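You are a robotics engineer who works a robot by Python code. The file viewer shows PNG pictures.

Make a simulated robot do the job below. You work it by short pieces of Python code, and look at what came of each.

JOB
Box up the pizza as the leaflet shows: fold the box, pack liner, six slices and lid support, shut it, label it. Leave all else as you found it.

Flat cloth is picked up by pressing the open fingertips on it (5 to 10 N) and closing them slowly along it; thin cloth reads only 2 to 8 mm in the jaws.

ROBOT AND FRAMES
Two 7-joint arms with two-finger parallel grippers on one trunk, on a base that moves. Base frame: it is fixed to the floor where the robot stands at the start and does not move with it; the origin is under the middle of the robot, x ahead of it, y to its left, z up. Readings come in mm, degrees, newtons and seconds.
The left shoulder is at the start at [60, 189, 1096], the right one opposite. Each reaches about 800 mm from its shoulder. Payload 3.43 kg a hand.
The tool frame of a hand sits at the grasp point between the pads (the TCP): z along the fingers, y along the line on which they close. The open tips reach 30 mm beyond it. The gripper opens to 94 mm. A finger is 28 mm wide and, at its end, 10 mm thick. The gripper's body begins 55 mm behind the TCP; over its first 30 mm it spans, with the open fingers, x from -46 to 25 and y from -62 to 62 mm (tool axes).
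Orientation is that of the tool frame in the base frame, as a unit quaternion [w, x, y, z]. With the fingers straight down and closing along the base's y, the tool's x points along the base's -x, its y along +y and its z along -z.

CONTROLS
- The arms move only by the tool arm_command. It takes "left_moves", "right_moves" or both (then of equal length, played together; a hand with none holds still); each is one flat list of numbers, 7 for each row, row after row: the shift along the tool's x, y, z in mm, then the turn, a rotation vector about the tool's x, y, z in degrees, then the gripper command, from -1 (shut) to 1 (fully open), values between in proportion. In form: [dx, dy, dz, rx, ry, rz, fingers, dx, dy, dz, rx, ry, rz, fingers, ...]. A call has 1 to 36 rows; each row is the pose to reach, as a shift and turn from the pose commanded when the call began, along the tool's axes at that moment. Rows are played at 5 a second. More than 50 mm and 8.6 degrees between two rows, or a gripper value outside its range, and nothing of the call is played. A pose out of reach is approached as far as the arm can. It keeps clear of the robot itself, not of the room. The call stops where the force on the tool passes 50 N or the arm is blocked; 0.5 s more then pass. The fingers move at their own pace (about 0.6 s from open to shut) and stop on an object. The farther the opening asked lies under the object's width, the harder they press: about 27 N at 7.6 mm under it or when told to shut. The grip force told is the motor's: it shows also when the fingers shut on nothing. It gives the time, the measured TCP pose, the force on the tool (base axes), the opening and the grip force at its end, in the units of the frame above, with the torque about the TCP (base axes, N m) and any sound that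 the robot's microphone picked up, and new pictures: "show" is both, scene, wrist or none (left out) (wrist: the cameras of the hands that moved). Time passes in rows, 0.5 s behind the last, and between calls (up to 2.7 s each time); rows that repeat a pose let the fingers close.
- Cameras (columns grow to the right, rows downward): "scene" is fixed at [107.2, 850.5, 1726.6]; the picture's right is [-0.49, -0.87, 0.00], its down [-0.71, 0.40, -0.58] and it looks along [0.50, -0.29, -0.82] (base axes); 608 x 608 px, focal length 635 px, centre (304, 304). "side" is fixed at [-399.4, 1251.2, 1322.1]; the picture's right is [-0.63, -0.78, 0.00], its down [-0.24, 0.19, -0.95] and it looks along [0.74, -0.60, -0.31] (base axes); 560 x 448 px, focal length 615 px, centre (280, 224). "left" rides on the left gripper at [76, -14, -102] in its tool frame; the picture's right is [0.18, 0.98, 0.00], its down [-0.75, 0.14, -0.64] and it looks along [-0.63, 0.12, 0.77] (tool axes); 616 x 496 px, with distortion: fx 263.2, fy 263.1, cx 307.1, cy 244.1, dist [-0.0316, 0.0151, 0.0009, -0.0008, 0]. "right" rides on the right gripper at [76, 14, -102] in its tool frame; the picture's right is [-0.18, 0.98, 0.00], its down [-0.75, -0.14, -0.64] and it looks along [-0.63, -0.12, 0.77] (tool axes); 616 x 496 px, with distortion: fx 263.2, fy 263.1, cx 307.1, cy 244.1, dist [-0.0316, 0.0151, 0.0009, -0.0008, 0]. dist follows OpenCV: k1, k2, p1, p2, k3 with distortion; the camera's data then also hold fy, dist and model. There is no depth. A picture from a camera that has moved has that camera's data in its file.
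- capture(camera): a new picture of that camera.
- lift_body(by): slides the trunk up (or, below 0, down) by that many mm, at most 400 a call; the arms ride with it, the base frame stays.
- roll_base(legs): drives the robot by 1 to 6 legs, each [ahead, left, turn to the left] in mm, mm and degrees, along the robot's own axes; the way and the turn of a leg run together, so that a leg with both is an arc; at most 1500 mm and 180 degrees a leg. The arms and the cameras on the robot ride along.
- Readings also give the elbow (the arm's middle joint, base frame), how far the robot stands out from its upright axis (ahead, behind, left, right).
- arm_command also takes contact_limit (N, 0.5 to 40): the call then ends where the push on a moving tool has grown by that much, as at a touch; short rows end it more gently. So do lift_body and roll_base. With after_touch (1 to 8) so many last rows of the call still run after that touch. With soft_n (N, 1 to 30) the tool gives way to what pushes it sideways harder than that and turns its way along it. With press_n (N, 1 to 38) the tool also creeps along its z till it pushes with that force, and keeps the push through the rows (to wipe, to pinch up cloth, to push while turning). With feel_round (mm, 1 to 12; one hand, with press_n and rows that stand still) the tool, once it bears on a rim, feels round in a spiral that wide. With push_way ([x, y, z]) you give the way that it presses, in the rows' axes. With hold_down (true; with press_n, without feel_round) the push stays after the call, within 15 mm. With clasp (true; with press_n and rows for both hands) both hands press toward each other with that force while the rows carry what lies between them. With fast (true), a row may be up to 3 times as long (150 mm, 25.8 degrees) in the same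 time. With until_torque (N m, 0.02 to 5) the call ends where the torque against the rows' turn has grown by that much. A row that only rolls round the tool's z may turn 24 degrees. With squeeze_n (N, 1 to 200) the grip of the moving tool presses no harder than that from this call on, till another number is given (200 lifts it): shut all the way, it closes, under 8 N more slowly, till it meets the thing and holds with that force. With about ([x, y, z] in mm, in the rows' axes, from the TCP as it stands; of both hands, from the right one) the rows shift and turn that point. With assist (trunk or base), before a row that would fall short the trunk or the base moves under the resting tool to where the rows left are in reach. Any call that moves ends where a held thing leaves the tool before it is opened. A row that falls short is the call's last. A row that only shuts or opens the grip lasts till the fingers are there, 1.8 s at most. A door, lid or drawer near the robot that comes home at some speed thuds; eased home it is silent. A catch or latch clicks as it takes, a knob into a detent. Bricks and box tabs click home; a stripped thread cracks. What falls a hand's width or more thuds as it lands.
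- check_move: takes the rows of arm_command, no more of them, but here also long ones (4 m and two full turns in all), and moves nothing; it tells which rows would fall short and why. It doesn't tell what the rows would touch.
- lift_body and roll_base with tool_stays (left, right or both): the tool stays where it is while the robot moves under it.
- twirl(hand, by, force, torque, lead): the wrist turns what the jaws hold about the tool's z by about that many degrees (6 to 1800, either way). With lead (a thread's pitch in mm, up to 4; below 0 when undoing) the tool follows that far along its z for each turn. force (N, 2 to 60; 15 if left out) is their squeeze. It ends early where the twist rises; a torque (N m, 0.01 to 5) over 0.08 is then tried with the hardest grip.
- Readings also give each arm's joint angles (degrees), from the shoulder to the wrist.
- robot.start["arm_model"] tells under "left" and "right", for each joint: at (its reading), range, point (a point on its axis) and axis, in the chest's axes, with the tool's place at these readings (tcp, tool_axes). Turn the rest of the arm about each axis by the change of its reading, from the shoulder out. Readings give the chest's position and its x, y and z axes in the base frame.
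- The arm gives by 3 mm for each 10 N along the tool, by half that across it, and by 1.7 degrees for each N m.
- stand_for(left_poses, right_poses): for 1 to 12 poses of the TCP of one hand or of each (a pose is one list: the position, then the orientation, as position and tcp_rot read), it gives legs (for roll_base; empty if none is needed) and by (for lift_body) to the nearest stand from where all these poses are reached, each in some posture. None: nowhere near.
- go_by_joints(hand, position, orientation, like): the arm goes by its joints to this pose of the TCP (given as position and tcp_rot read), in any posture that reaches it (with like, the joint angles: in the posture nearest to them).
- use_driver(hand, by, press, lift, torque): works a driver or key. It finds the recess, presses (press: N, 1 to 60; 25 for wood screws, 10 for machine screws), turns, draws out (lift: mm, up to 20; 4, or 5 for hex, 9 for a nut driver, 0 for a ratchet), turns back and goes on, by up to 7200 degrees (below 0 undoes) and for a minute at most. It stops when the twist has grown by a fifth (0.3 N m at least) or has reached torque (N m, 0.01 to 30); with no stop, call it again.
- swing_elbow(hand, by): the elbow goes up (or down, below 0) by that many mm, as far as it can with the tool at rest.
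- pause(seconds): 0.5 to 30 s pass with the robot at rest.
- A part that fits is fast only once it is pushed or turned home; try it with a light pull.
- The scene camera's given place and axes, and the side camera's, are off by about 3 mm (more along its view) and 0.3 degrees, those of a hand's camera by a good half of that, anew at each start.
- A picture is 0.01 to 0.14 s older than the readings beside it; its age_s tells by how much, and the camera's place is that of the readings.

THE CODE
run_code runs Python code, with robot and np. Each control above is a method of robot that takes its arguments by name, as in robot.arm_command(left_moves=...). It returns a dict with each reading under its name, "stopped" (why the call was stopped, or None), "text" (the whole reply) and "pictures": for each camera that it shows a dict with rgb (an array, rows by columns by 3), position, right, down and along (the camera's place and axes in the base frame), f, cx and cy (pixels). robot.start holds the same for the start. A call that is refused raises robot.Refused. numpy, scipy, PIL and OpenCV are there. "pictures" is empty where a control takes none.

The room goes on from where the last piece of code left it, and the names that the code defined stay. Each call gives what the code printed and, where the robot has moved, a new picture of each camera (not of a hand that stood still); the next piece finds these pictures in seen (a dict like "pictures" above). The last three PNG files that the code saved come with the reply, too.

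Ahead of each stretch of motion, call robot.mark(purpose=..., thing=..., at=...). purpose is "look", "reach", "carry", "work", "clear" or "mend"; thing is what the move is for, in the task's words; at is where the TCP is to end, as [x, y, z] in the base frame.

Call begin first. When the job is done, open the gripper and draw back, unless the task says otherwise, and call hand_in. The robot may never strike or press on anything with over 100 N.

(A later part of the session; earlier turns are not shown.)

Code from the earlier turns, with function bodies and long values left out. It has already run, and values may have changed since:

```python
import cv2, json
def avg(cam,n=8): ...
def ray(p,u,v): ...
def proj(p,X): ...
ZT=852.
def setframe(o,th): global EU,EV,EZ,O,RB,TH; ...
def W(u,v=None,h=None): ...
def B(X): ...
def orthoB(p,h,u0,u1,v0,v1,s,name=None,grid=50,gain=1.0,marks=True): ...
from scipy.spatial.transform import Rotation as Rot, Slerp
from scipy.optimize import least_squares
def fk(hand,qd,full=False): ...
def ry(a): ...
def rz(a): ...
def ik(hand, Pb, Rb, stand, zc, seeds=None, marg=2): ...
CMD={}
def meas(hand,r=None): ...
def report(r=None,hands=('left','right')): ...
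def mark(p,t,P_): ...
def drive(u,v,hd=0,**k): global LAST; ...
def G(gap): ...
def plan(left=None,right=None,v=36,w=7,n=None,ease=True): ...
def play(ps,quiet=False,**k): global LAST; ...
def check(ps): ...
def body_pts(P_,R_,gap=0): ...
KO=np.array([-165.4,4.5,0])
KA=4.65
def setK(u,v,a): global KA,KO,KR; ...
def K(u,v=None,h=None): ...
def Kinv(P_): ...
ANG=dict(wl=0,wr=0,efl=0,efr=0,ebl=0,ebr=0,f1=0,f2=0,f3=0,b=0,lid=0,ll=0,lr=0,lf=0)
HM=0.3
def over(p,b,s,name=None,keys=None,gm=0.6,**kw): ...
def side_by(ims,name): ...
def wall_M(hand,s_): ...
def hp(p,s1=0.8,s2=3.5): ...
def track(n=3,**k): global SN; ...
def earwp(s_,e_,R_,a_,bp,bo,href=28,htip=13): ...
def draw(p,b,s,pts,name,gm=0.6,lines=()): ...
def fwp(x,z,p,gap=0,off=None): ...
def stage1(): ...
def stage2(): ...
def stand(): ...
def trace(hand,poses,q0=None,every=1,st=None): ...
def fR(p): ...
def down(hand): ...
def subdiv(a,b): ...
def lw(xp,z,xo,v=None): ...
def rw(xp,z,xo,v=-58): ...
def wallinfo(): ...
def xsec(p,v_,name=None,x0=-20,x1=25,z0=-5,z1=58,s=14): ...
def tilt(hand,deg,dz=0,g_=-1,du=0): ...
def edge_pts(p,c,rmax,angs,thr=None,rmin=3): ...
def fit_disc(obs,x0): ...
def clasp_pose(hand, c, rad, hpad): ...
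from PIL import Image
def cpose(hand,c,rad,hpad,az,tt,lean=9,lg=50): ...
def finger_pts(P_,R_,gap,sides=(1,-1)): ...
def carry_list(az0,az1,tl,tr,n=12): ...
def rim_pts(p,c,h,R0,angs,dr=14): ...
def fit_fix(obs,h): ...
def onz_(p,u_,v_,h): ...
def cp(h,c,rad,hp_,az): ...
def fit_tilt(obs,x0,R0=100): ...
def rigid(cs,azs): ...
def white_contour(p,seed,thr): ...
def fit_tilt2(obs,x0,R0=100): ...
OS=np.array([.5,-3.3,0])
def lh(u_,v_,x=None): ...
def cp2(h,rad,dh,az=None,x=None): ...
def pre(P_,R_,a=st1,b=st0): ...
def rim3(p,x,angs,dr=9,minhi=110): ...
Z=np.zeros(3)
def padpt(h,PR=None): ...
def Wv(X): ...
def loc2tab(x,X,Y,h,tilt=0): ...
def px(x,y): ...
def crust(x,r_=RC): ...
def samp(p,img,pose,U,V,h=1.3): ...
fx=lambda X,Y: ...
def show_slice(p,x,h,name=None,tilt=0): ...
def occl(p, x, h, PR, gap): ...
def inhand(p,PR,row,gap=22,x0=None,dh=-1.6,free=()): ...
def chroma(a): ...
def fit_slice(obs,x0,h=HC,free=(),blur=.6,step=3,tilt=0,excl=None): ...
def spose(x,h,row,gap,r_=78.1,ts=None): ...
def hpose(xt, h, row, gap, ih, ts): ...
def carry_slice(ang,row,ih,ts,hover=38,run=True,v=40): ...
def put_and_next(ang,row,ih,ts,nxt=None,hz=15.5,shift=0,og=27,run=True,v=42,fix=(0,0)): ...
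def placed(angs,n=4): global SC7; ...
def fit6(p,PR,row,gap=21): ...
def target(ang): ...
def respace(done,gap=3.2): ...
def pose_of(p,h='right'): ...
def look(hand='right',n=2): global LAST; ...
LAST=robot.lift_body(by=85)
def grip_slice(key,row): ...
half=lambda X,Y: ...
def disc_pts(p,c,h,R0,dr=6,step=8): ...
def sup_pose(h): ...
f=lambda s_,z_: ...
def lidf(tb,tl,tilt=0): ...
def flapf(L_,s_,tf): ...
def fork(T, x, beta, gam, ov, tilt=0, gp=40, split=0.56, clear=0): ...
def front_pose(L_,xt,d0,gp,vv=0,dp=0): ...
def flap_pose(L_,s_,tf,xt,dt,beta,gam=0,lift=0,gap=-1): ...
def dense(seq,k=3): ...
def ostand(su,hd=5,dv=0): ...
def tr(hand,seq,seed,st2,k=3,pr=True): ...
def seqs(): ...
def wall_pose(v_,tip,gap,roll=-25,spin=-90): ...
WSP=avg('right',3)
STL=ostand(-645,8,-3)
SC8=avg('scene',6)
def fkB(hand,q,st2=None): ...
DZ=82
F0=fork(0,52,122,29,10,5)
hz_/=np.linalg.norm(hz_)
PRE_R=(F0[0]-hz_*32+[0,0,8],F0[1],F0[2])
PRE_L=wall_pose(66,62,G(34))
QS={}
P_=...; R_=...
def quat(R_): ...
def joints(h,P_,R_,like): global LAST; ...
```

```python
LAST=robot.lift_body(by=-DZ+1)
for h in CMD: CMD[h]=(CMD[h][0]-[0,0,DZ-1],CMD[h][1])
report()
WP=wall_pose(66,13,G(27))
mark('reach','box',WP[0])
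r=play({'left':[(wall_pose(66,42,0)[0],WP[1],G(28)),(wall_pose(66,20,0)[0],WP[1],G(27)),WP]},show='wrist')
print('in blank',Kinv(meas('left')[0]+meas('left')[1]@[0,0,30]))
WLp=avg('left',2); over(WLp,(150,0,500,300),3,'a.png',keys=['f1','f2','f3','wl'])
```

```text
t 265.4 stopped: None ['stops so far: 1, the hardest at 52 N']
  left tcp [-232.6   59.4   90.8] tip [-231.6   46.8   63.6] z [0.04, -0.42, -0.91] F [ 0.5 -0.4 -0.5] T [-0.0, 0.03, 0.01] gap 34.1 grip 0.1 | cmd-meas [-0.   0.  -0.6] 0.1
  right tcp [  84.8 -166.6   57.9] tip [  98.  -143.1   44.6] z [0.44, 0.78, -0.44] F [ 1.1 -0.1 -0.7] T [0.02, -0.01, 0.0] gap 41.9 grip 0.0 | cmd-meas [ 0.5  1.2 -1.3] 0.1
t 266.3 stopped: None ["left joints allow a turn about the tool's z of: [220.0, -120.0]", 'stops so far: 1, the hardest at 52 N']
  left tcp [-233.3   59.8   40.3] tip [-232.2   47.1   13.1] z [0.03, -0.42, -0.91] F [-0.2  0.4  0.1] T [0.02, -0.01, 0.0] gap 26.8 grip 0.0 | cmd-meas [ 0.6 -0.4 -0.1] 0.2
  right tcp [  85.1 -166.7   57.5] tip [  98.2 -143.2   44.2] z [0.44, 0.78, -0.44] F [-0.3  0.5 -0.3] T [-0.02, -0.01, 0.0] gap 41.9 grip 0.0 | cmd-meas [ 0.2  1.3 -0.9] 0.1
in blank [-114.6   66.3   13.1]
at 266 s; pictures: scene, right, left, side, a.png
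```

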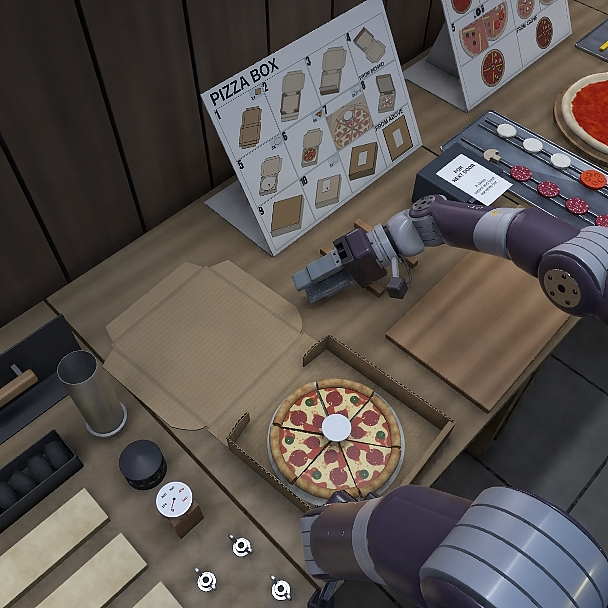

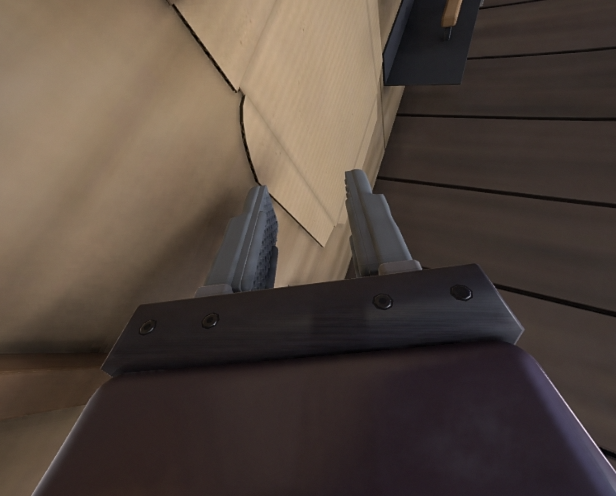

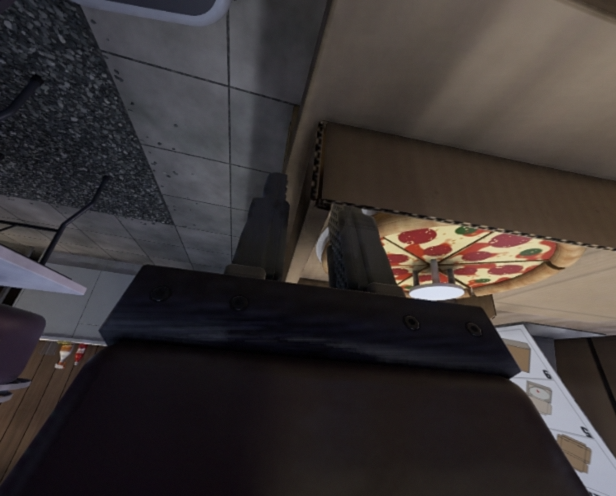

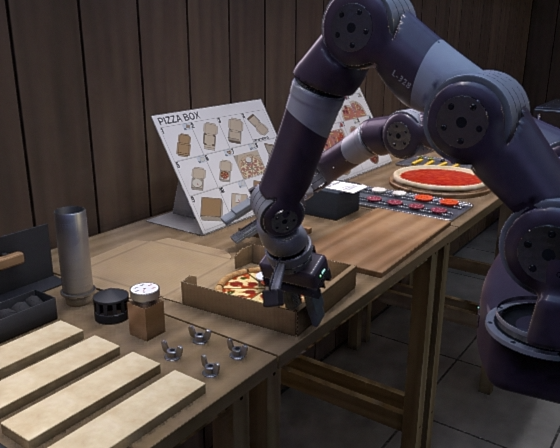

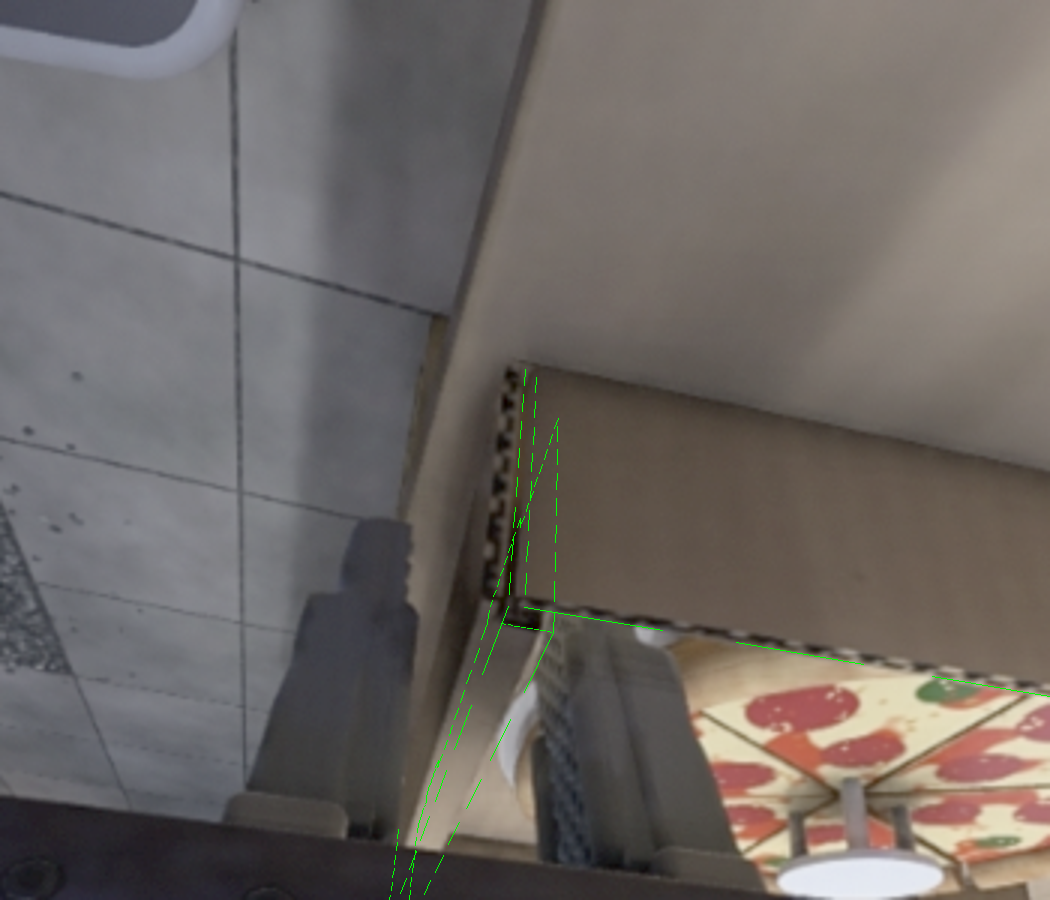

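```python
PIV=K(-117,0,-1); LW0=(CMD['left'][0].copy(),CMD['left'][1].copy()); GW=G(6)
def tilted(t): Rt=KR@ry(-t)@KR.T; return (PIV+Rt@(LW0[0]-PIV),Rt@LW0[1],GW)
mark('work','box',tilted(6)[0])
r=play({'left':[tilted(0)]},squeeze_n=200,quiet=True); print(r['left_finger_gap'],r['left_grasp_force'],r['left_contact_force'])
PRb=(F0[0]-hz_*26+[0,0,0.5],F0[1],G(40)); P0_=CMD['right'][0]
r=play({'left':[tilted(2),tilted(4.2),tilted(6)],'right':[(P0_*(1-s_)+PRb[0]*s_,F0[1],G(40)) for s_ in(.4,.8,1)]},show='both')
WRp=avg('right',2)
def lid_lines(L_,ll=0,lr=0,lf=0):
    o,Rl=L_; out=[np.array([o+Rl@p_ for p_ in[(0,107.5,0),(222.5,107.5,0),(222.5,-107.5,0),(0,-107.5,0),(0,107.5,0)]])]
    for s_,t_ in((1,ll),(-1,lr)):
        o2,l_,f_,m_=flapf(L_,s_,t_); out.append(np.array([o2+l_*a+f_*b for a,b in[(5,0),(7,8),(20,21),(42,35),(202,35),(217,0)]]))
    e=o+Rl@[222.5,0,0]; R2=Rl@ry(-lf); out.append(np.array([e+R2@p_ for p_ in[(0,101,0),(35,91,0),(35,-91,0),(0,-101,0)]]))
    return out
def lidover(p,b,s,name=None,L_=None,**k): return draw(p,b,s,[],name,0.7,lines=lid_lines(L_,**k))
lidover(WRp,(130,0,430,300),3.5,'a.png',lidf(0,0,5))
```

```text
13.3 19.0 [-1.2, -1.5, 0.6]
t 268.0 stopped: None ["left joints allow a turn about the tool's z of: [230.0, -140.0]", "right joints allow a turn about the tool's z of: [20.0, -330.0]", 'stops so far: 1, the hardest at 52 N']
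  left tcp [-237.6   58.6   40. ] tip [-234.    46.2   13. ] z [0.12, -0.42, -0.9] F [ 0.9  0.2 -0.5] T [-0.07, 0.33, 0.07] gap 13.6 grip 20.0 | cmd-meas [0.7 0.5 0.3] 0.8
  right tcp [  87.4 -160.5   48.4] tip [ 100.5 -137.    35.1] z [0.44, 0.78, -0.44] F [ 0.6 -0.3 -0.3] T [0.0, 0.0, -0.01] gap 39.9 grip 0.0 | cmd-meas [ 0.8  0.3 -0.3] 0.0
at 268 s; pictures: scene, right, left, side, a.png
```

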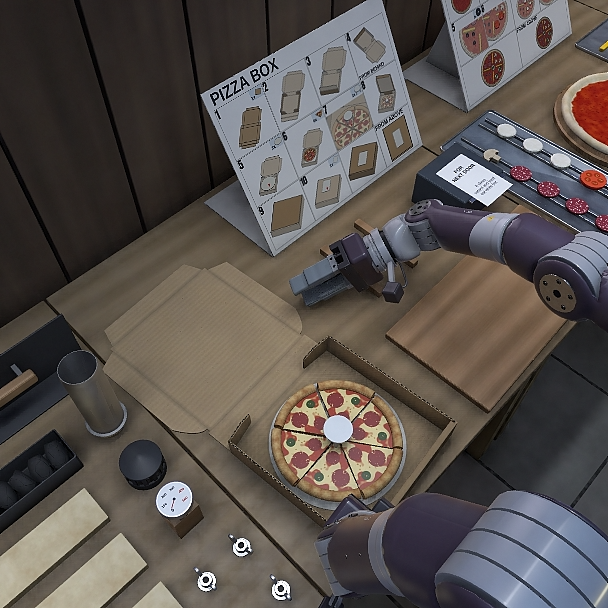

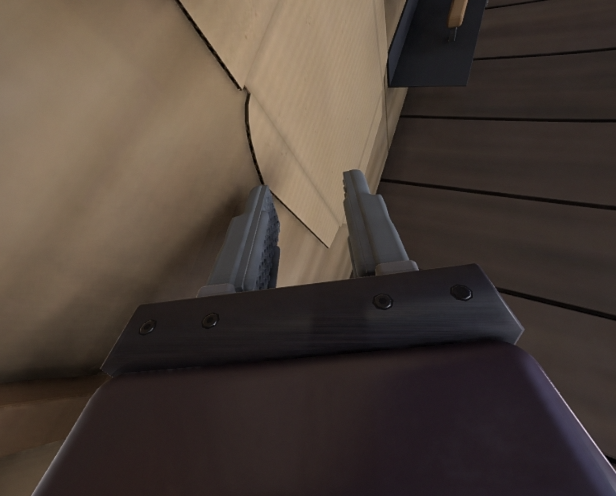

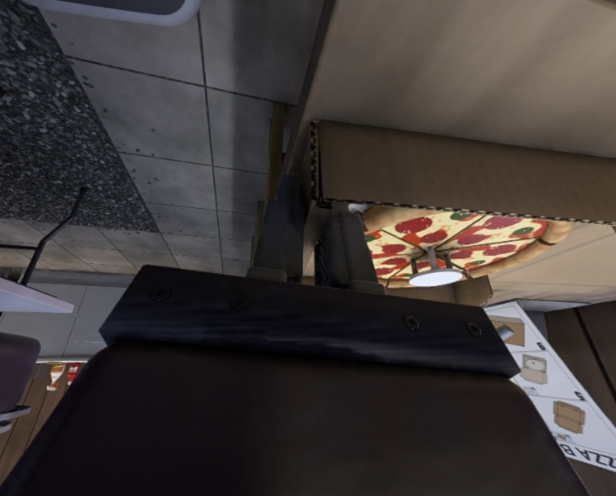

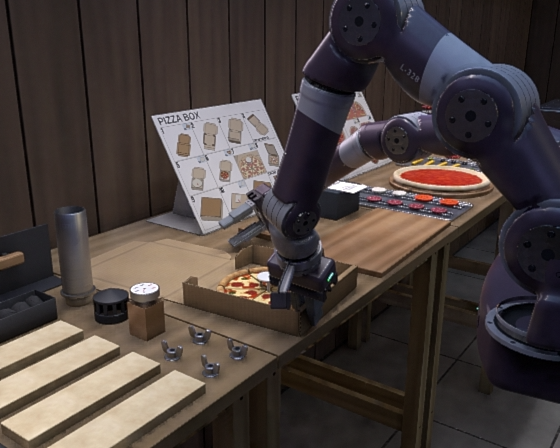

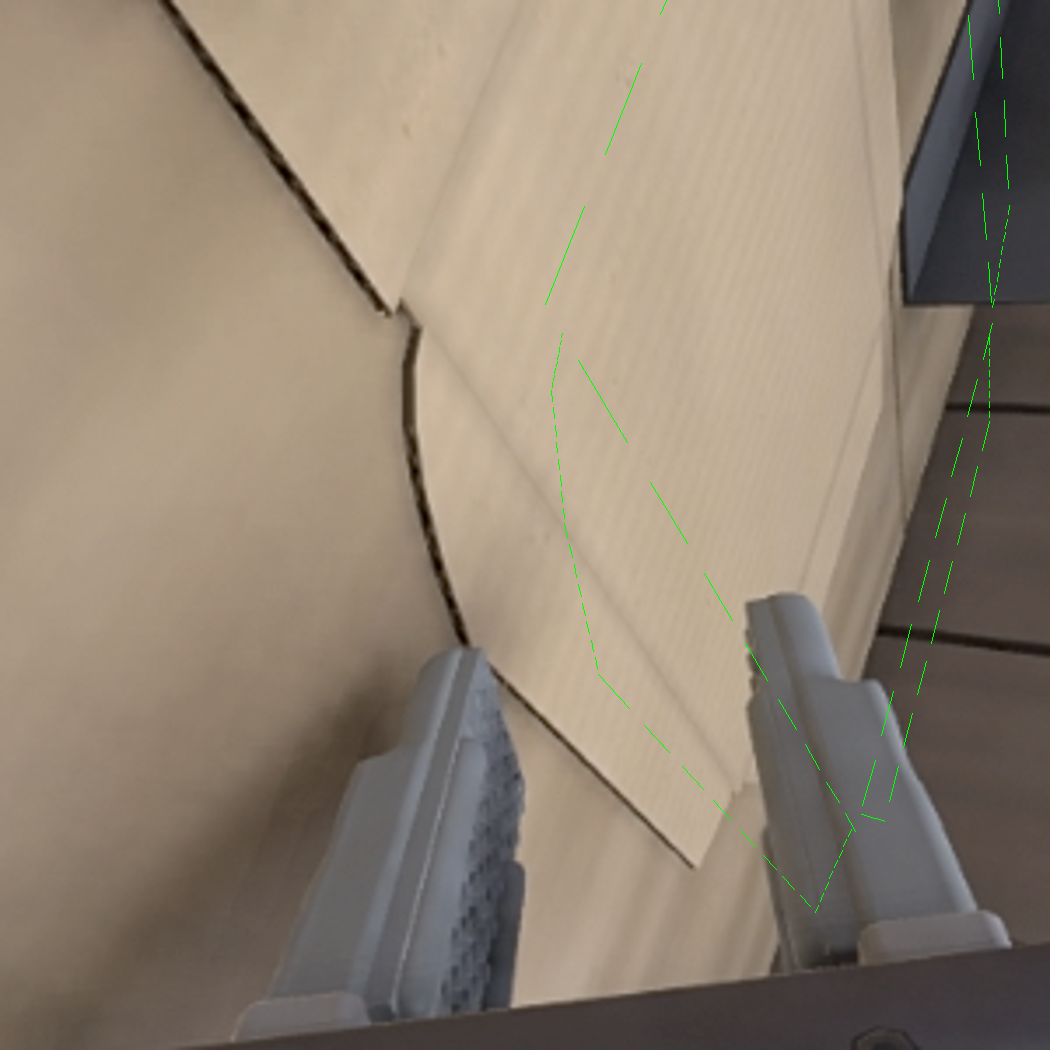

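```python
print(track())
LW1=tilted(4)[:2]; K1=np.r_[KO[:2],KA]; EU_K=KR[:,0].copy(); PV=np.array([-247,0,-1.])
def lever(pull,t,dz=0):
    Rt=ry(-t); return (PV+Rt@(LW1[0]-EU_K*pull-PV)-[0,0,dz],Rt@LW1[1],GW)
PR0=CMD['right'][0].copy(); mark('work','box',lever(35,5,2)[0])
r=play({'left':[lever(8,0),lever(22,0),lever(34,0),lever(35,2.5,1),lever(35,5,2)],'right':[(PR0-EU_K*x_,F0[1],G(40)) for x_ in(8,22,34,35,35)]},show='both')
setK(*(K1+np.r_[-EU_K[:2]*35,0]))
def lidf(tb,tl,tilt=0):
    o=KR@(np.array([115.5,0,HM])+ry(-tb)@[45.5,0,0])+KO; Rl=KR@ry(-(tb+tl)); Rt=ry(-tilt)
    return PV+Rt@(o-PV),Rt@Rl
WRp=avg('right',2); lidover(WRp,(130,0,430,300),3.5,'a.png',lidf(0,0,5))
```

```text
scene fit [-116.04, -5.64, 5.6] 0.6
[-115.5   -8.9    5.7]
t 269.3 stopped: None ["left joints allow a turn about the tool's z of: [220.0, -170.0]", "right joints allow a turn about the tool's z of: [30.0, -330.0]", 'stops so far: 1, the hardest at 52 N']
  left tcp [-273.3   55.7   39. ] tip [-268.    43.3   12.2] z [0.18, -0.42, -0.89] F [1.9 0.3 7.5] T [-0.12, 0.26, 0.16] gap 13.6 grip 19.4 | cmd-meas [-0.6 -0.  -2.8] 0.6
  right tcp [  53.  -164.4   48.3] tip [  66.2 -140.9   35. ] z [0.44, 0.78, -0.44] F [-0.7 -0.  -0.2] T [-0.01, 0.02, 0.0] gap 39.9 grip 0.1 | cmd-meas [ 0.4  0.7 -0.2] 0.2
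at 269 s; pictures: scene, right, left, side, a.png
```

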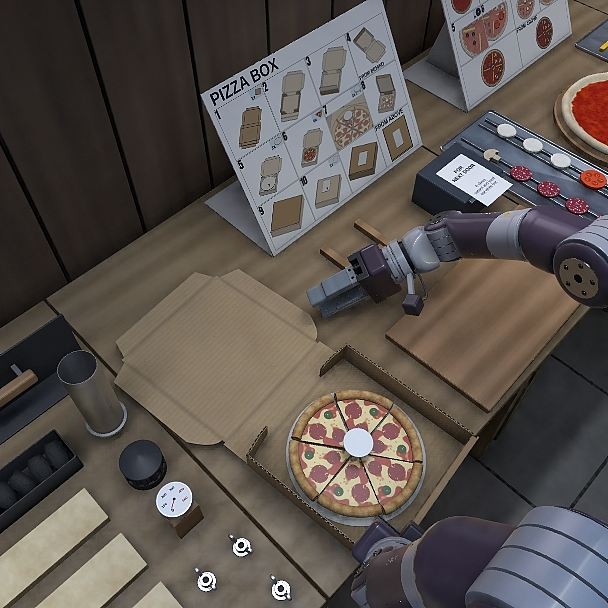

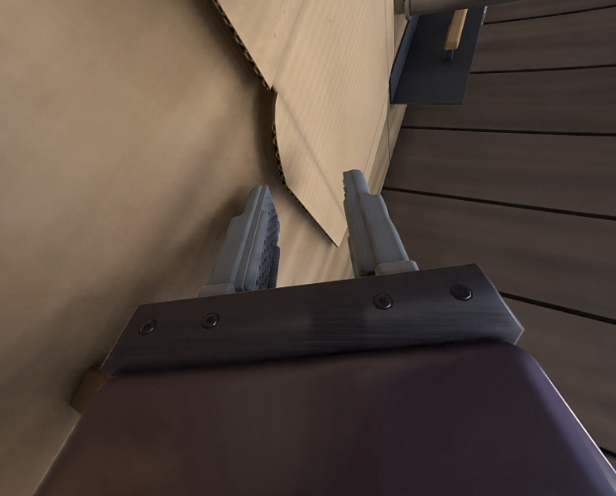

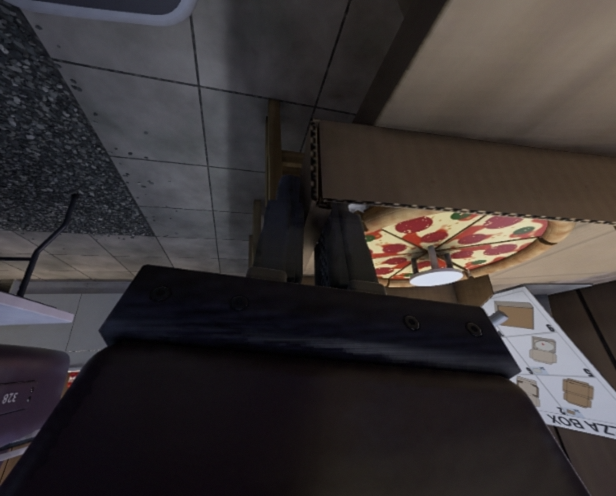

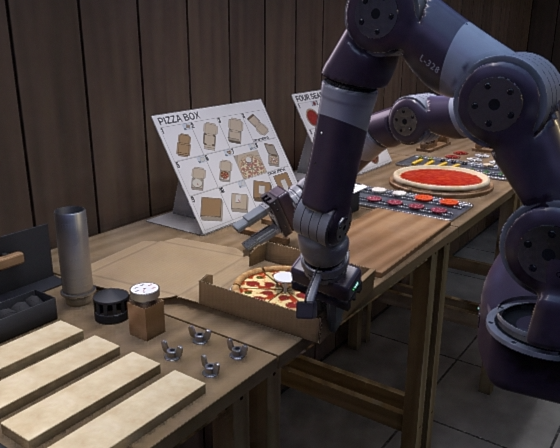

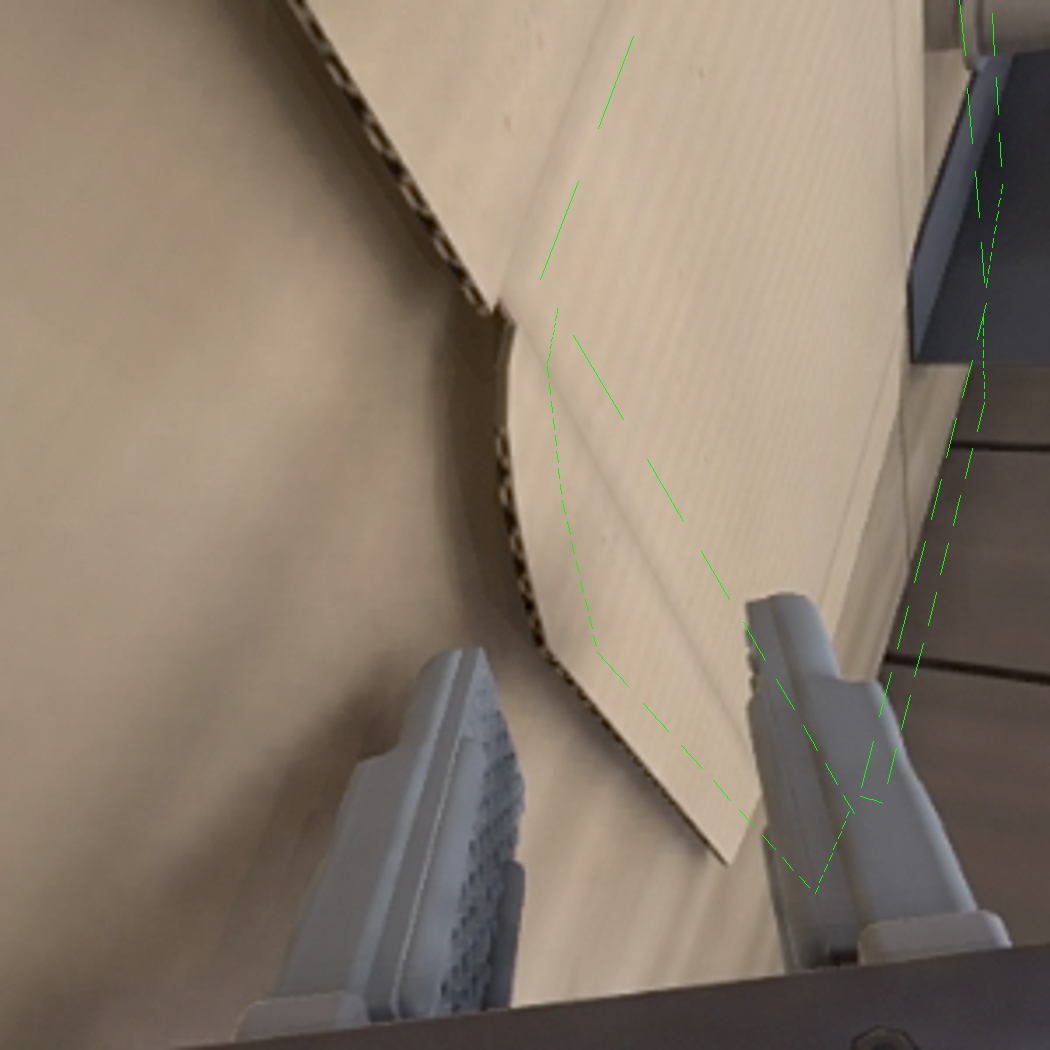

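```python
def on_plane_v(p,px_,vv):
    o,d_=ray(p,*px_); o=Kinv(B(o)); d_=KR.T@RB.T@d_; return o+d_*(vv-o[1])/d_[1]
for nm,px_,vv,uu in(('hinge',(272.6,86.3),-107.5,161),('flap42',(284.6,185.1),-142.5,203),('flap202',(337.7,246.6),-142.5,363)):
    o,d_=ray(WRp,*px_); o=Kinv(B(o)); d_=KR.T@RB.T@d_; t_=((np.array([uu,vv])-o[:2])@d_[:2])/(d_[:2]@d_[:2]); print(nm,on_plane_v(WRp,px_,vv),o+d_*t_)
P_,R_=meas('right'); lo=np.array([Kinv(P_+R_@[x_,-20,30]) for x_ in(-14,14)]); print('lower pad tip edge',lo, [Kinv(P_+R_@[x_,20,30]) for x_ in(-14,14)], finger_pts(P_,R_,40)[:,2].min())
SD9=avg('side',6); Image.fromarray(SD9['rgb']).crop((80,190,400,350)).resize((1600,800),Image.LANCZOS).save('a.png')
```

```text
hinge [ 163.3 -107.5   15. ] [ 162.2 -108.6   16.1]
flap42 [ 202.9 -142.5   16. ] [ 203.  -142.5   15.9]
flap202 [ 345.  -142.5   15.6] [ 362.2 -138.8   10.3]
lower pad tip edge [[ 210.7 -165.1   18.2]
 [ 187.3 -149.9   16.1]] [array([ 218.2, -148.9,   53.9]), array([ 194.8, -133.6,   51.9])] 7.205684171334788
at 269 s; pictures: a.png
```

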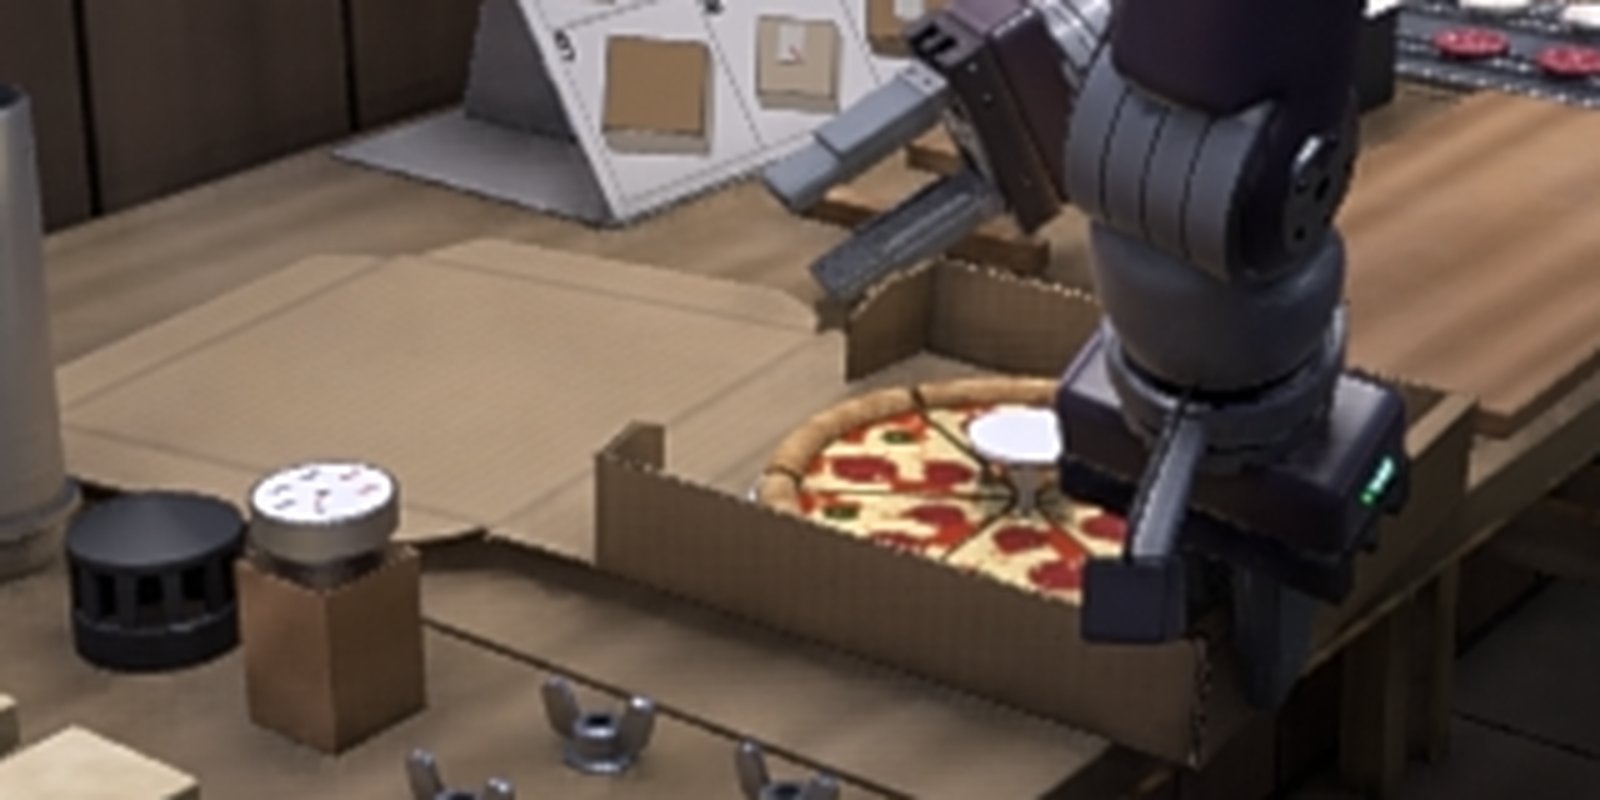

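```python
PRc=CMD['right'][0].copy(); RF=CMD['right'][1]
A1=PRc-[0,0,6.3]; A2=A1+hz_*20; A3=A1+hz_*33+[0,0,3]
f15=fork(15,58,120,29,18,2); f35=fork(35,68,114,28,20)
print([Kinv(a+RF@[0,-20,30]) for a in(A1,A2,A3)],Kinv(f15[0]+f15[1]@[0,-20,30]))
keep=dict(CMD); CMD['right']=(A3,RF)
p2=plan(right=[f15,f35],v=30,w=6,ease=False)['right']; CMD.update(keep); n2=len(p2)
Lr=[lever(35,6,2.5)]*3+[lever(35,max(0,6-2*(i+1)),max(0,2.5-(i+1))) for i in range(n2)]
LW1b=tilted(1.5)[:2]
for i in range(3,3+n2):
    if i>=6: s_=min(1,(i-5)/2); Lr[i]=(Lr[i][0]*(1-s_)+(LW1b[0]-EU_K*35)*s_,Slerp([0,1],Rot.from_matrix([Lr[i][1],LW1b[1]]))(s_).as_matrix(),GW)
ps={'right':[(A1,RF,G(40)),(A2,RF,G(40)),(A3,RF,G(40))]+p2,'left':Lr}; t_=check(ps); print(n2,t_)
if t_.startswith('every'):
    mark('work','lid',f35[0]); r=play(ps,show='both')
    WRp=avg('right',2); SDp=avg('side',3)
    side_by([lidover(WRp,(130,0,430,300),2.6,None,lidf(20,15)),lidover(SDp,(80,130,400,350),3.5,None,lidf(20,15))],'a.png')
```

```text
[array([ 199.4, -156.9,   10.6]), array([ 210.9, -140.5,   10.6]), array([ 218.3, -129.8,   13.6])] [ 220.7 -124.5   16.5]
6 every row is in reach
t 272.1 stopped: None ["left joints allow a turn about the tool's z of: [230.0, -140.0]", "right joints allow a turn about the tool's z of: [70.0, -290.0]", 'stops so far: 1, the hardest at 52 N']
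  left tcp [-269.5   55.9   39.8] tip [-267.6   43.1   12.7] z [0.06, -0.43, -0.9] F [0.7 0.1 0.4] T [-0.22, -0.15, 0.3] gap 13.5 grip 19.3 | cmd-meas [ 0.9 -0.   0.5] 0.6
  right tcp [  61.7 -132.5   65.1] tip [  76.2 -106.9   59.6] z [0.48, 0.86, -0.18] F [ 0.  -0.7 -1.8] T [-0.02, 0.07, 0.03] gap 40.4 grip 1.0 | cmd-meas [ 0.3  2.5 -2. ] 0.4
at 272 s; pictures: scene, right, left, side, a.png
```

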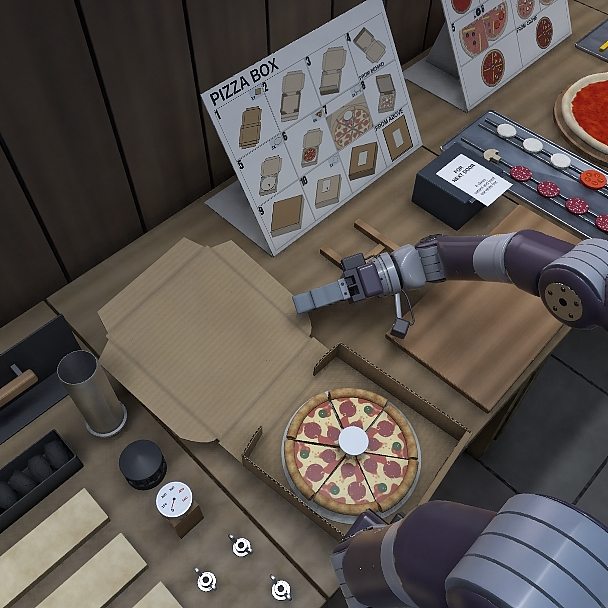

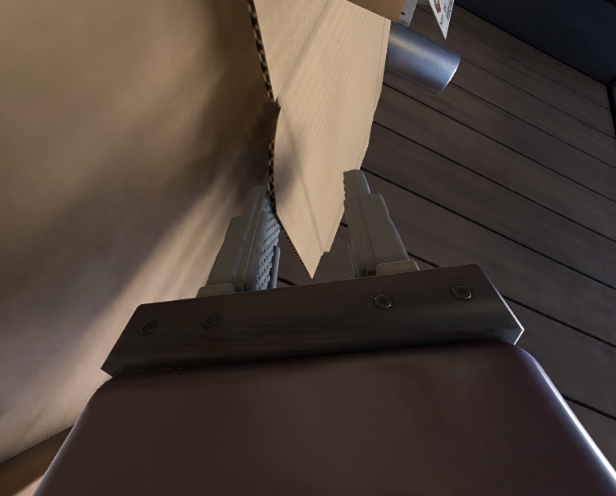

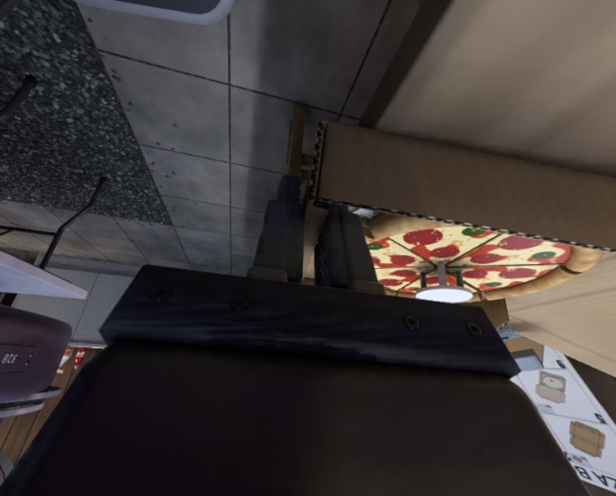

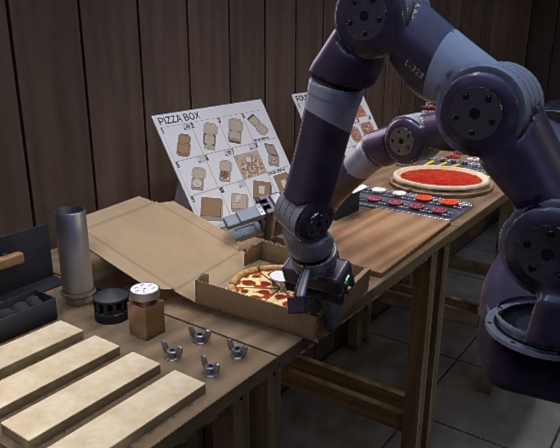

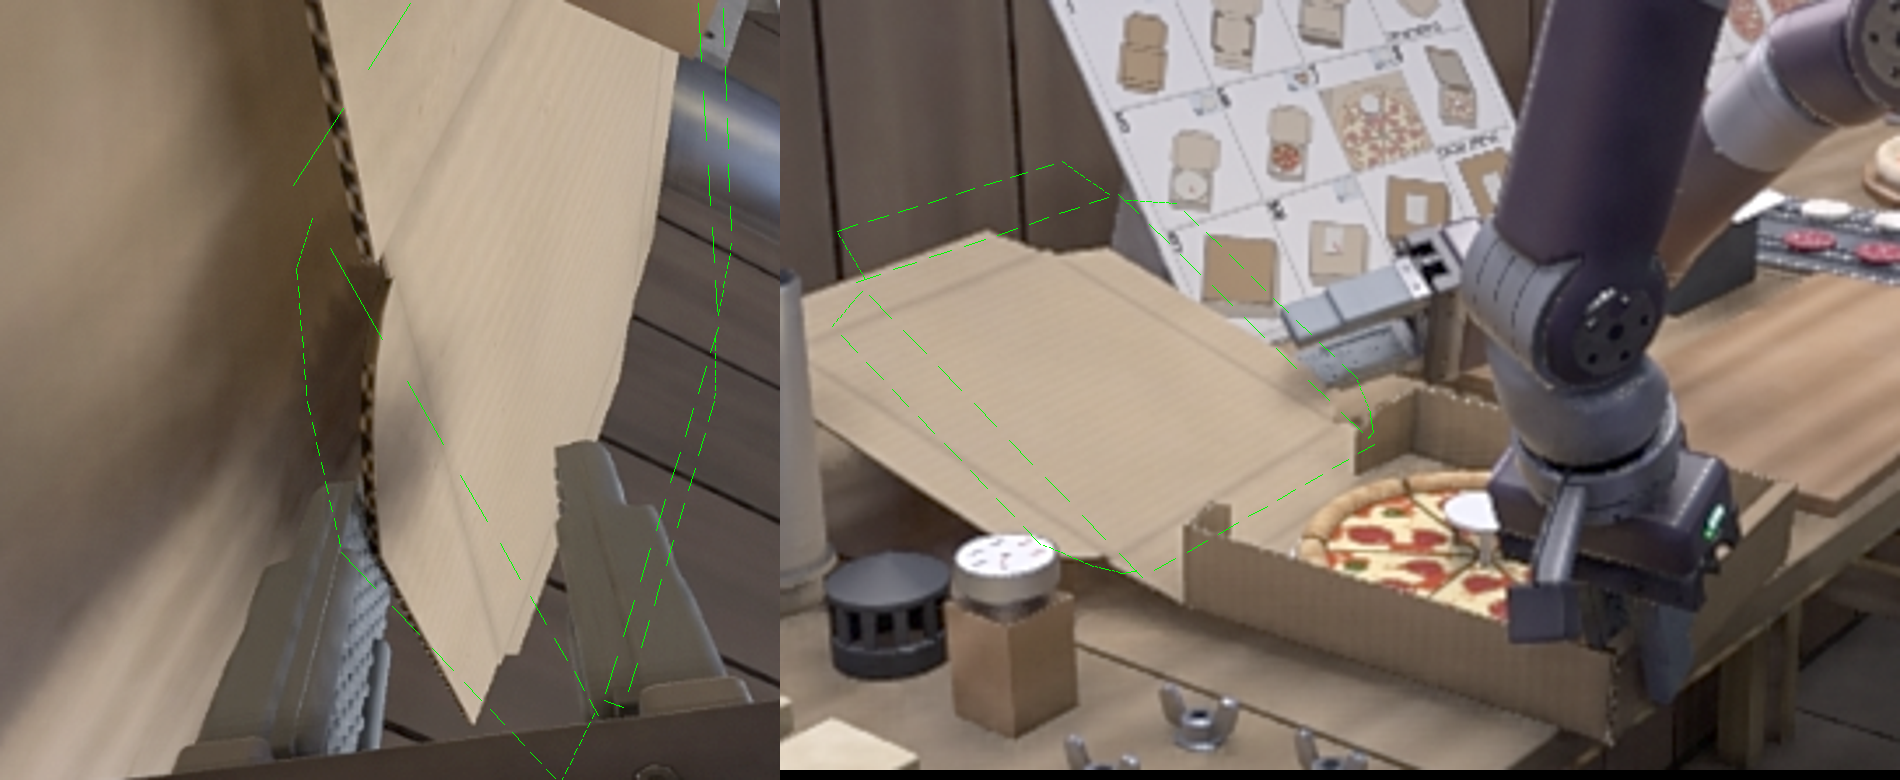

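```python
SCp=avg('scene',5)
def gridzoom(p,b,s,name=None,gm=0.8,step=20):
    im=cv2.resize(p['rgb'][b[1]:b[3],b[0]:b[2]],None,fx=s,fy=s,interpolation=cv2.INTER_CUBIC); im=(255*(im/255.)**gm).astype(np.uint8)
    for x in range((b[0]//step+1)*step,b[2],step): cv2.line(im,(int((x-b[0])*s),0),(int((x-b[0])*s),8),(0,255,255),1); cv2.putText(im,str(x),(int((x-b[0])*s)-14,22),0,.45,(0,255,255),1)
    for y in range((b[1]//step+1)*step,b[3],step): cv2.line(im,(0,int((y-b[1])*s)),(8,int((y-b[1])*s)),(0,255,255),1); cv2.putText(im,str(y),(10,int((y-b[1])*s)+5),0,.45,(0,255,255),1)
    if name: Image.fromarray(im).save(name)
    return im
gridzoom(SCp,(80,220,480,540),4,'a.png')
```

```text
at 272 s; pictures: a.png
```

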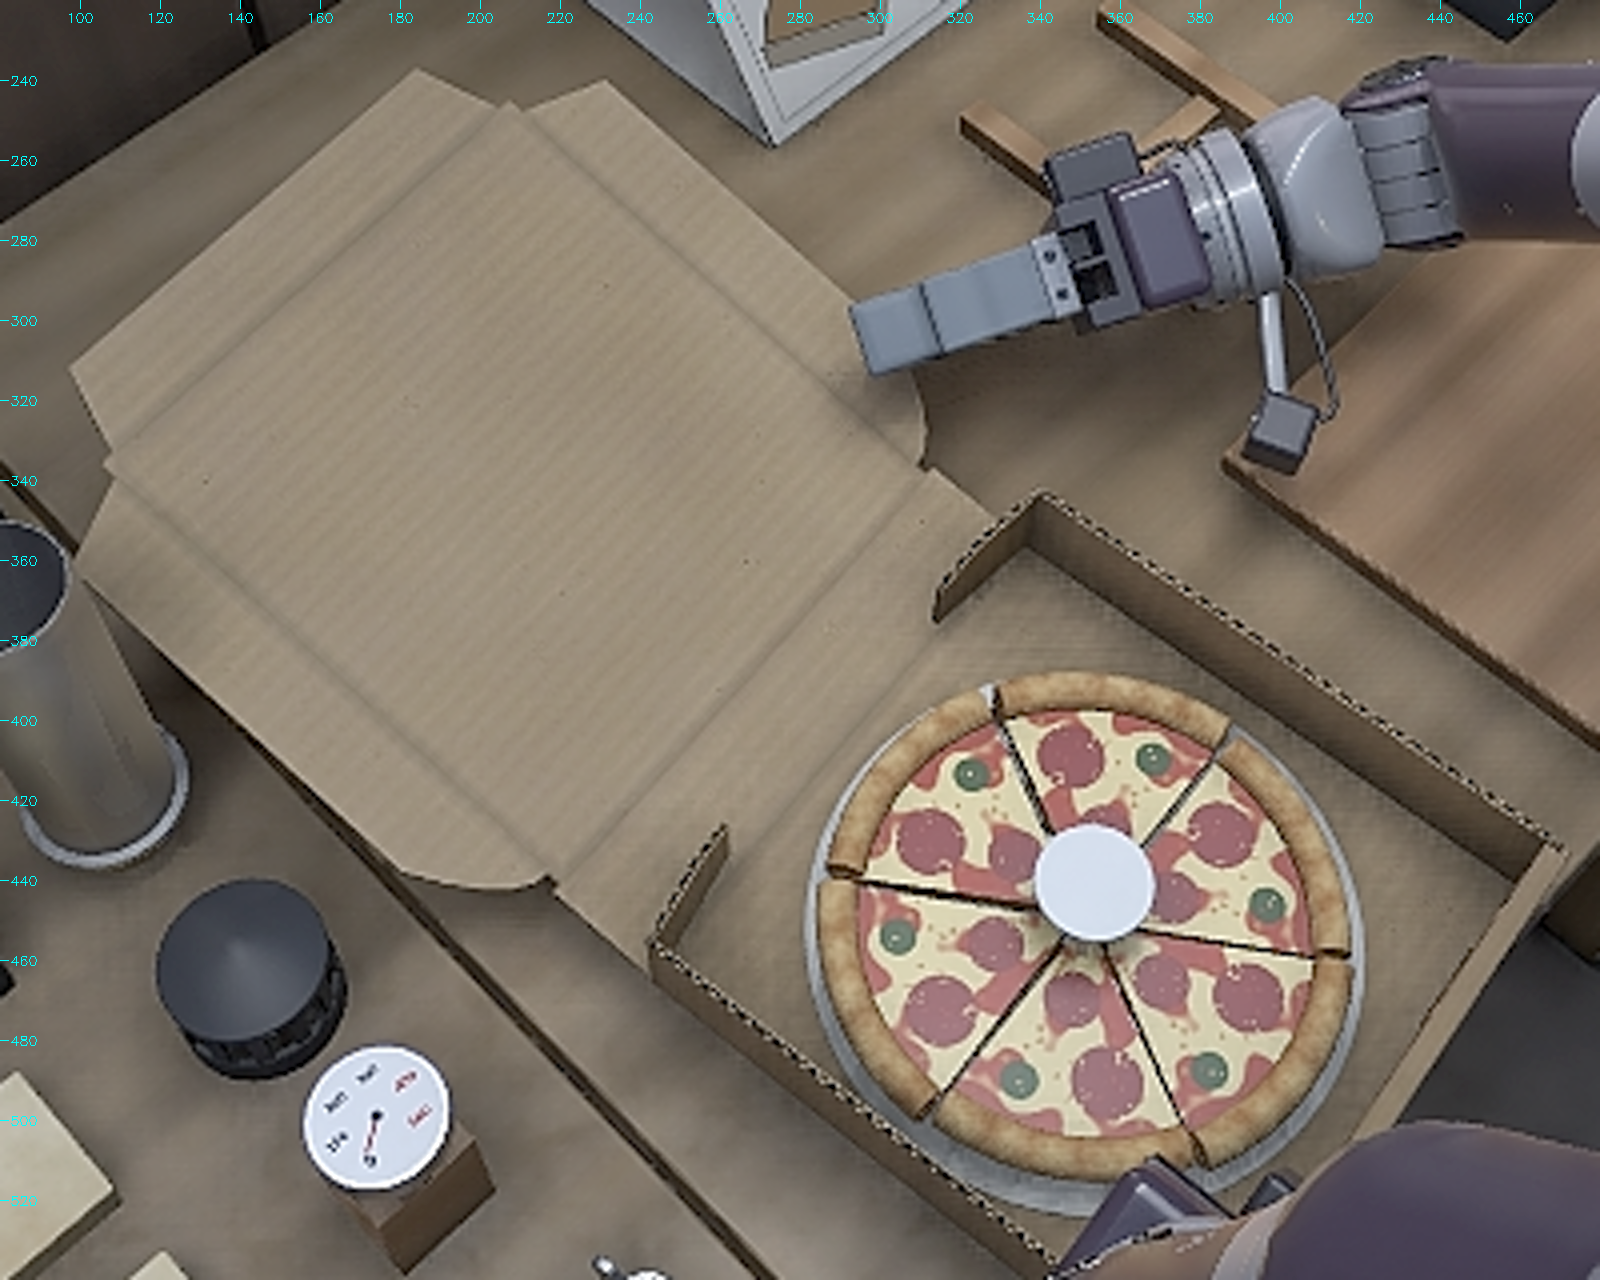

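```python
def box_pt(x,key):
    # x=(u,v,a,tb,tl,ll,lr,lf)
    Rk=rz(x[2]); k0=np.array([x[0],x[1],0]); part,p_=key[0],np.array(key[1:],float)
    if part=='T': return Rk@p_+k0
    o=np.array([115.5,0,HM]); Rb=ry(-x[3])
    if part=='B': return Rk@(o+Rb@p_)+k0
    o=o+Rb@[45.5,0,0]; Rl=ry(-(x[3]+x[4]))
    if part=='L': return Rk@(o+Rl@p_)+k0
    if part=='F': return Rk@(o+Rl@(np.array([222.5,0,0])+ry(-x[7])@p_))+k0
    s_=1 if part=='l' else -1; t_=np.radians(x[5] if s_>0 else x[6])
    return Rk@(o+Rl@np.array([p_[0],s_*(107.5+p_[1]*np.cos(t_)-p_[2]*np.sin(t_)),p_[1]*np.sin(t_)+p_[2]*np.cos(t_)]))+k0
def fit_box(obs,x0,prior=(.02,.02,.02,.01,.01,.02,.02,.02)):
    x0=np.array(x0,float)
    def f(x):
        res=[(proj(p,W(box_pt(x,k)-off)[None])[0]-q)*w for p,off,w,lst in obs for k,q in lst]
        return np.r_[np.concatenate(res),np.array(prior)*(x-x0)]
    r_=least_squares(f,x0,loss='soft_l1'); print('box',r_.x.round(1),'res',np.abs(r_.fun[:-8]).reshape(-1,2).max(1).round(1)); return r_.x
z4=lambda a,b,o=(80,220),s=4:np.array([a/s+o[0],b/s+o[1]])
lst=[(('L',222.5,-107.5,1),z4(511,101)),(('L',222.5,107.5,1),z4(104,464)),(('F',35,-91,1),z4(417,68)),(('F',35,91,1),z4(70,370)),(('r',202,35,1),z4(605,79)),(('l',202,35,1),z4(76,563)),
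     (('B',45.5,-111,1),z4(932,467)),(('B',45.5,111,1),z4(556,892)),(('T',113.5,-112,43),z4(1041,494)),(('T',113.5,112,43),z4(655,942)),(('T',-113.5,-112,43),z4(1556,840))]
BX=fit_box([(SCp,OS,1,lst)],[KO[0],KO[1],KA,25,0,0,-5,0],prior=(.02,.02,.02,.01,.01,.1,.1,.1))
print('was',KO,KA); K2=np.r_[KO[:2],KA]; setK(*BX[:3])
def in_flap(P_,L_,s_,tf): o,l_,f_,m_=flapf(L_,s_,tf); return np.array([(P_-o)@l_,(P_-o)@f_,(P_-o)@m_])
P_,R_=meas('right'); print([in_flap(P_+R_@[x_,-20,30],lidf(*BX[3:5]),-1,BX[6]).round(1) for x_ in(-14,14)])
```

```text
box [-137.5  -11.1    7.9   26.5   -4.2    8.7   -0.2   -2.9] res [0.3 1.1 0.2 0.3 0.6 0.7 1.3 0.9 4.9 2.9 3.4]
was [-150.4  -12.4    0. ] 5.698826451577048
[array([65.9, 31.7,  5. ]), array([41.4, 19.5, -0.7])]
at 272 s; pictures: none, as the robot has not moved
```

```python
box_pt0=box_pt
def box_pt(x,key):
    X=box_pt0(x,key); return PV+ry(-x[8])@(X-PV) if len(x)>8 else X
def fit_box(obs,x0,prior=(.02,.02,.02,.01,.01,.02,.02,.02,.05)):
    x0=np.array(x0,float); n=len(x0)
    def f(x):
        res=[(proj(p,W(box_pt(x,k)-off)[None])[0]-q)*w for p,off,w,lst in obs for k,q in lst]
        return np.r_[np.concatenate(res),np.array(prior)[:n]*(x-x0)]
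    r_=least_squares(f,x0,loss='soft_l1'); print('box',r_.x.round(1),'res',np.abs(r_.fun[:-n]).reshape(-1,2).max(1).round(1)); return r_.x
wl=[(('B',45.5,-111,0),np.array([273.5,101.5])),(('r',202,35,0),np.array([312,278.]))]
BX=fit_box([(SCp,OS,1,lst),(WRp,Z,.5,wl)],[K2[0],K2[1],7,25,0,0,-5,0,3],prior=(.02,.02,.02,.01,.01,.3,.1,.3,.05)); setK(*BX[:3])
print([in_flap(P_+R_@[x_,-20,30],lidf(*BX[3:5],BX[8]),-1,BX[6]).round(1) for x_ in(-14,14)])
print('left tip in blank',Kinv(meas('left')[0]+meas('left')[1]@[0,0,30]))
```

```text
box [-141.9   -9.7    7.6   15.5    2.4    1.6   -1.2   -0.8    3.1] res [0.5 0.3 0.5 0.4 0.5 1.9 0.5 0.6 1.4 0.9 0.8 0.6 0.7]
[array([65.9, 33. , -0.4]), array([41.5, 20.9, -6.8])]
left tip in blank [-117.6   69.1   12.7]
at 272 s; pictures: none, as the robot has not moved
```

```python
setK(BX[0]-2,BX[1],7.2)
Rr=[fork(30,78,112,22,15,1.5,split=.62),fork(45,96,106,18,18,split=.6),fork(62,118,92,16,20,split=.58)]
ps=plan(right=Rr,v=30,w=6.5); n=len(ps['right'])
PLc,RLc=CMD['left']; ps['left']=[(PLc+[0,0,min(1.2,.4*(i+1))],RLc,GW) for i in range(n)]
t_=check(ps); print(n,t_); trace('right',ps['right'],every=2)
if t_.startswith('every'):
    mark('work','lid',Rr[-1][0]); r=play(ps,show='both')
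    SCp=avg('scene',4); WRp=avg('right',2); SDp=avg('side',3); gridzoom(SCp,(80,180,480,540),4,'a.png')
```

```text
8 right hand would fall short: row 4, 5, 6, 7, 8 (row 4: the arm is stretched; short by 3.0 mm and 2.0 degrees; no clear posture reaches the last pose from here; it does with the base 100.0 mm ahead and 0.0 to the left; it does with the tool turned by [-13.0, -4.0, -26.0] degrees about the base axes; with assist the robot looks for a place from which the rows are in reach)
0 0.0 [ 16.  78.  15.  35. -86. -70. 112.] dq 13
2 0.0 [ 17.  96.   5.  11. -90. -79. 121.] dq 9
3 2.6 [ 17. 104. -12.  20. -89. -81. 116.] dq 17
4 5.2 [ 17. 103. -12.  20. -91. -83. 112.] dq 4
5 6.2 [ 17. 101. -12.  20. -93. -85. 107.] dq 4
6 6.0 [ 17. 100. -12.  20. -95. -87. 103.] dq 4
7 5.6 [ 18.  99. -12.  20. -96. -89. 101.] dq 2
at 272 s; pictures: scene, side
```

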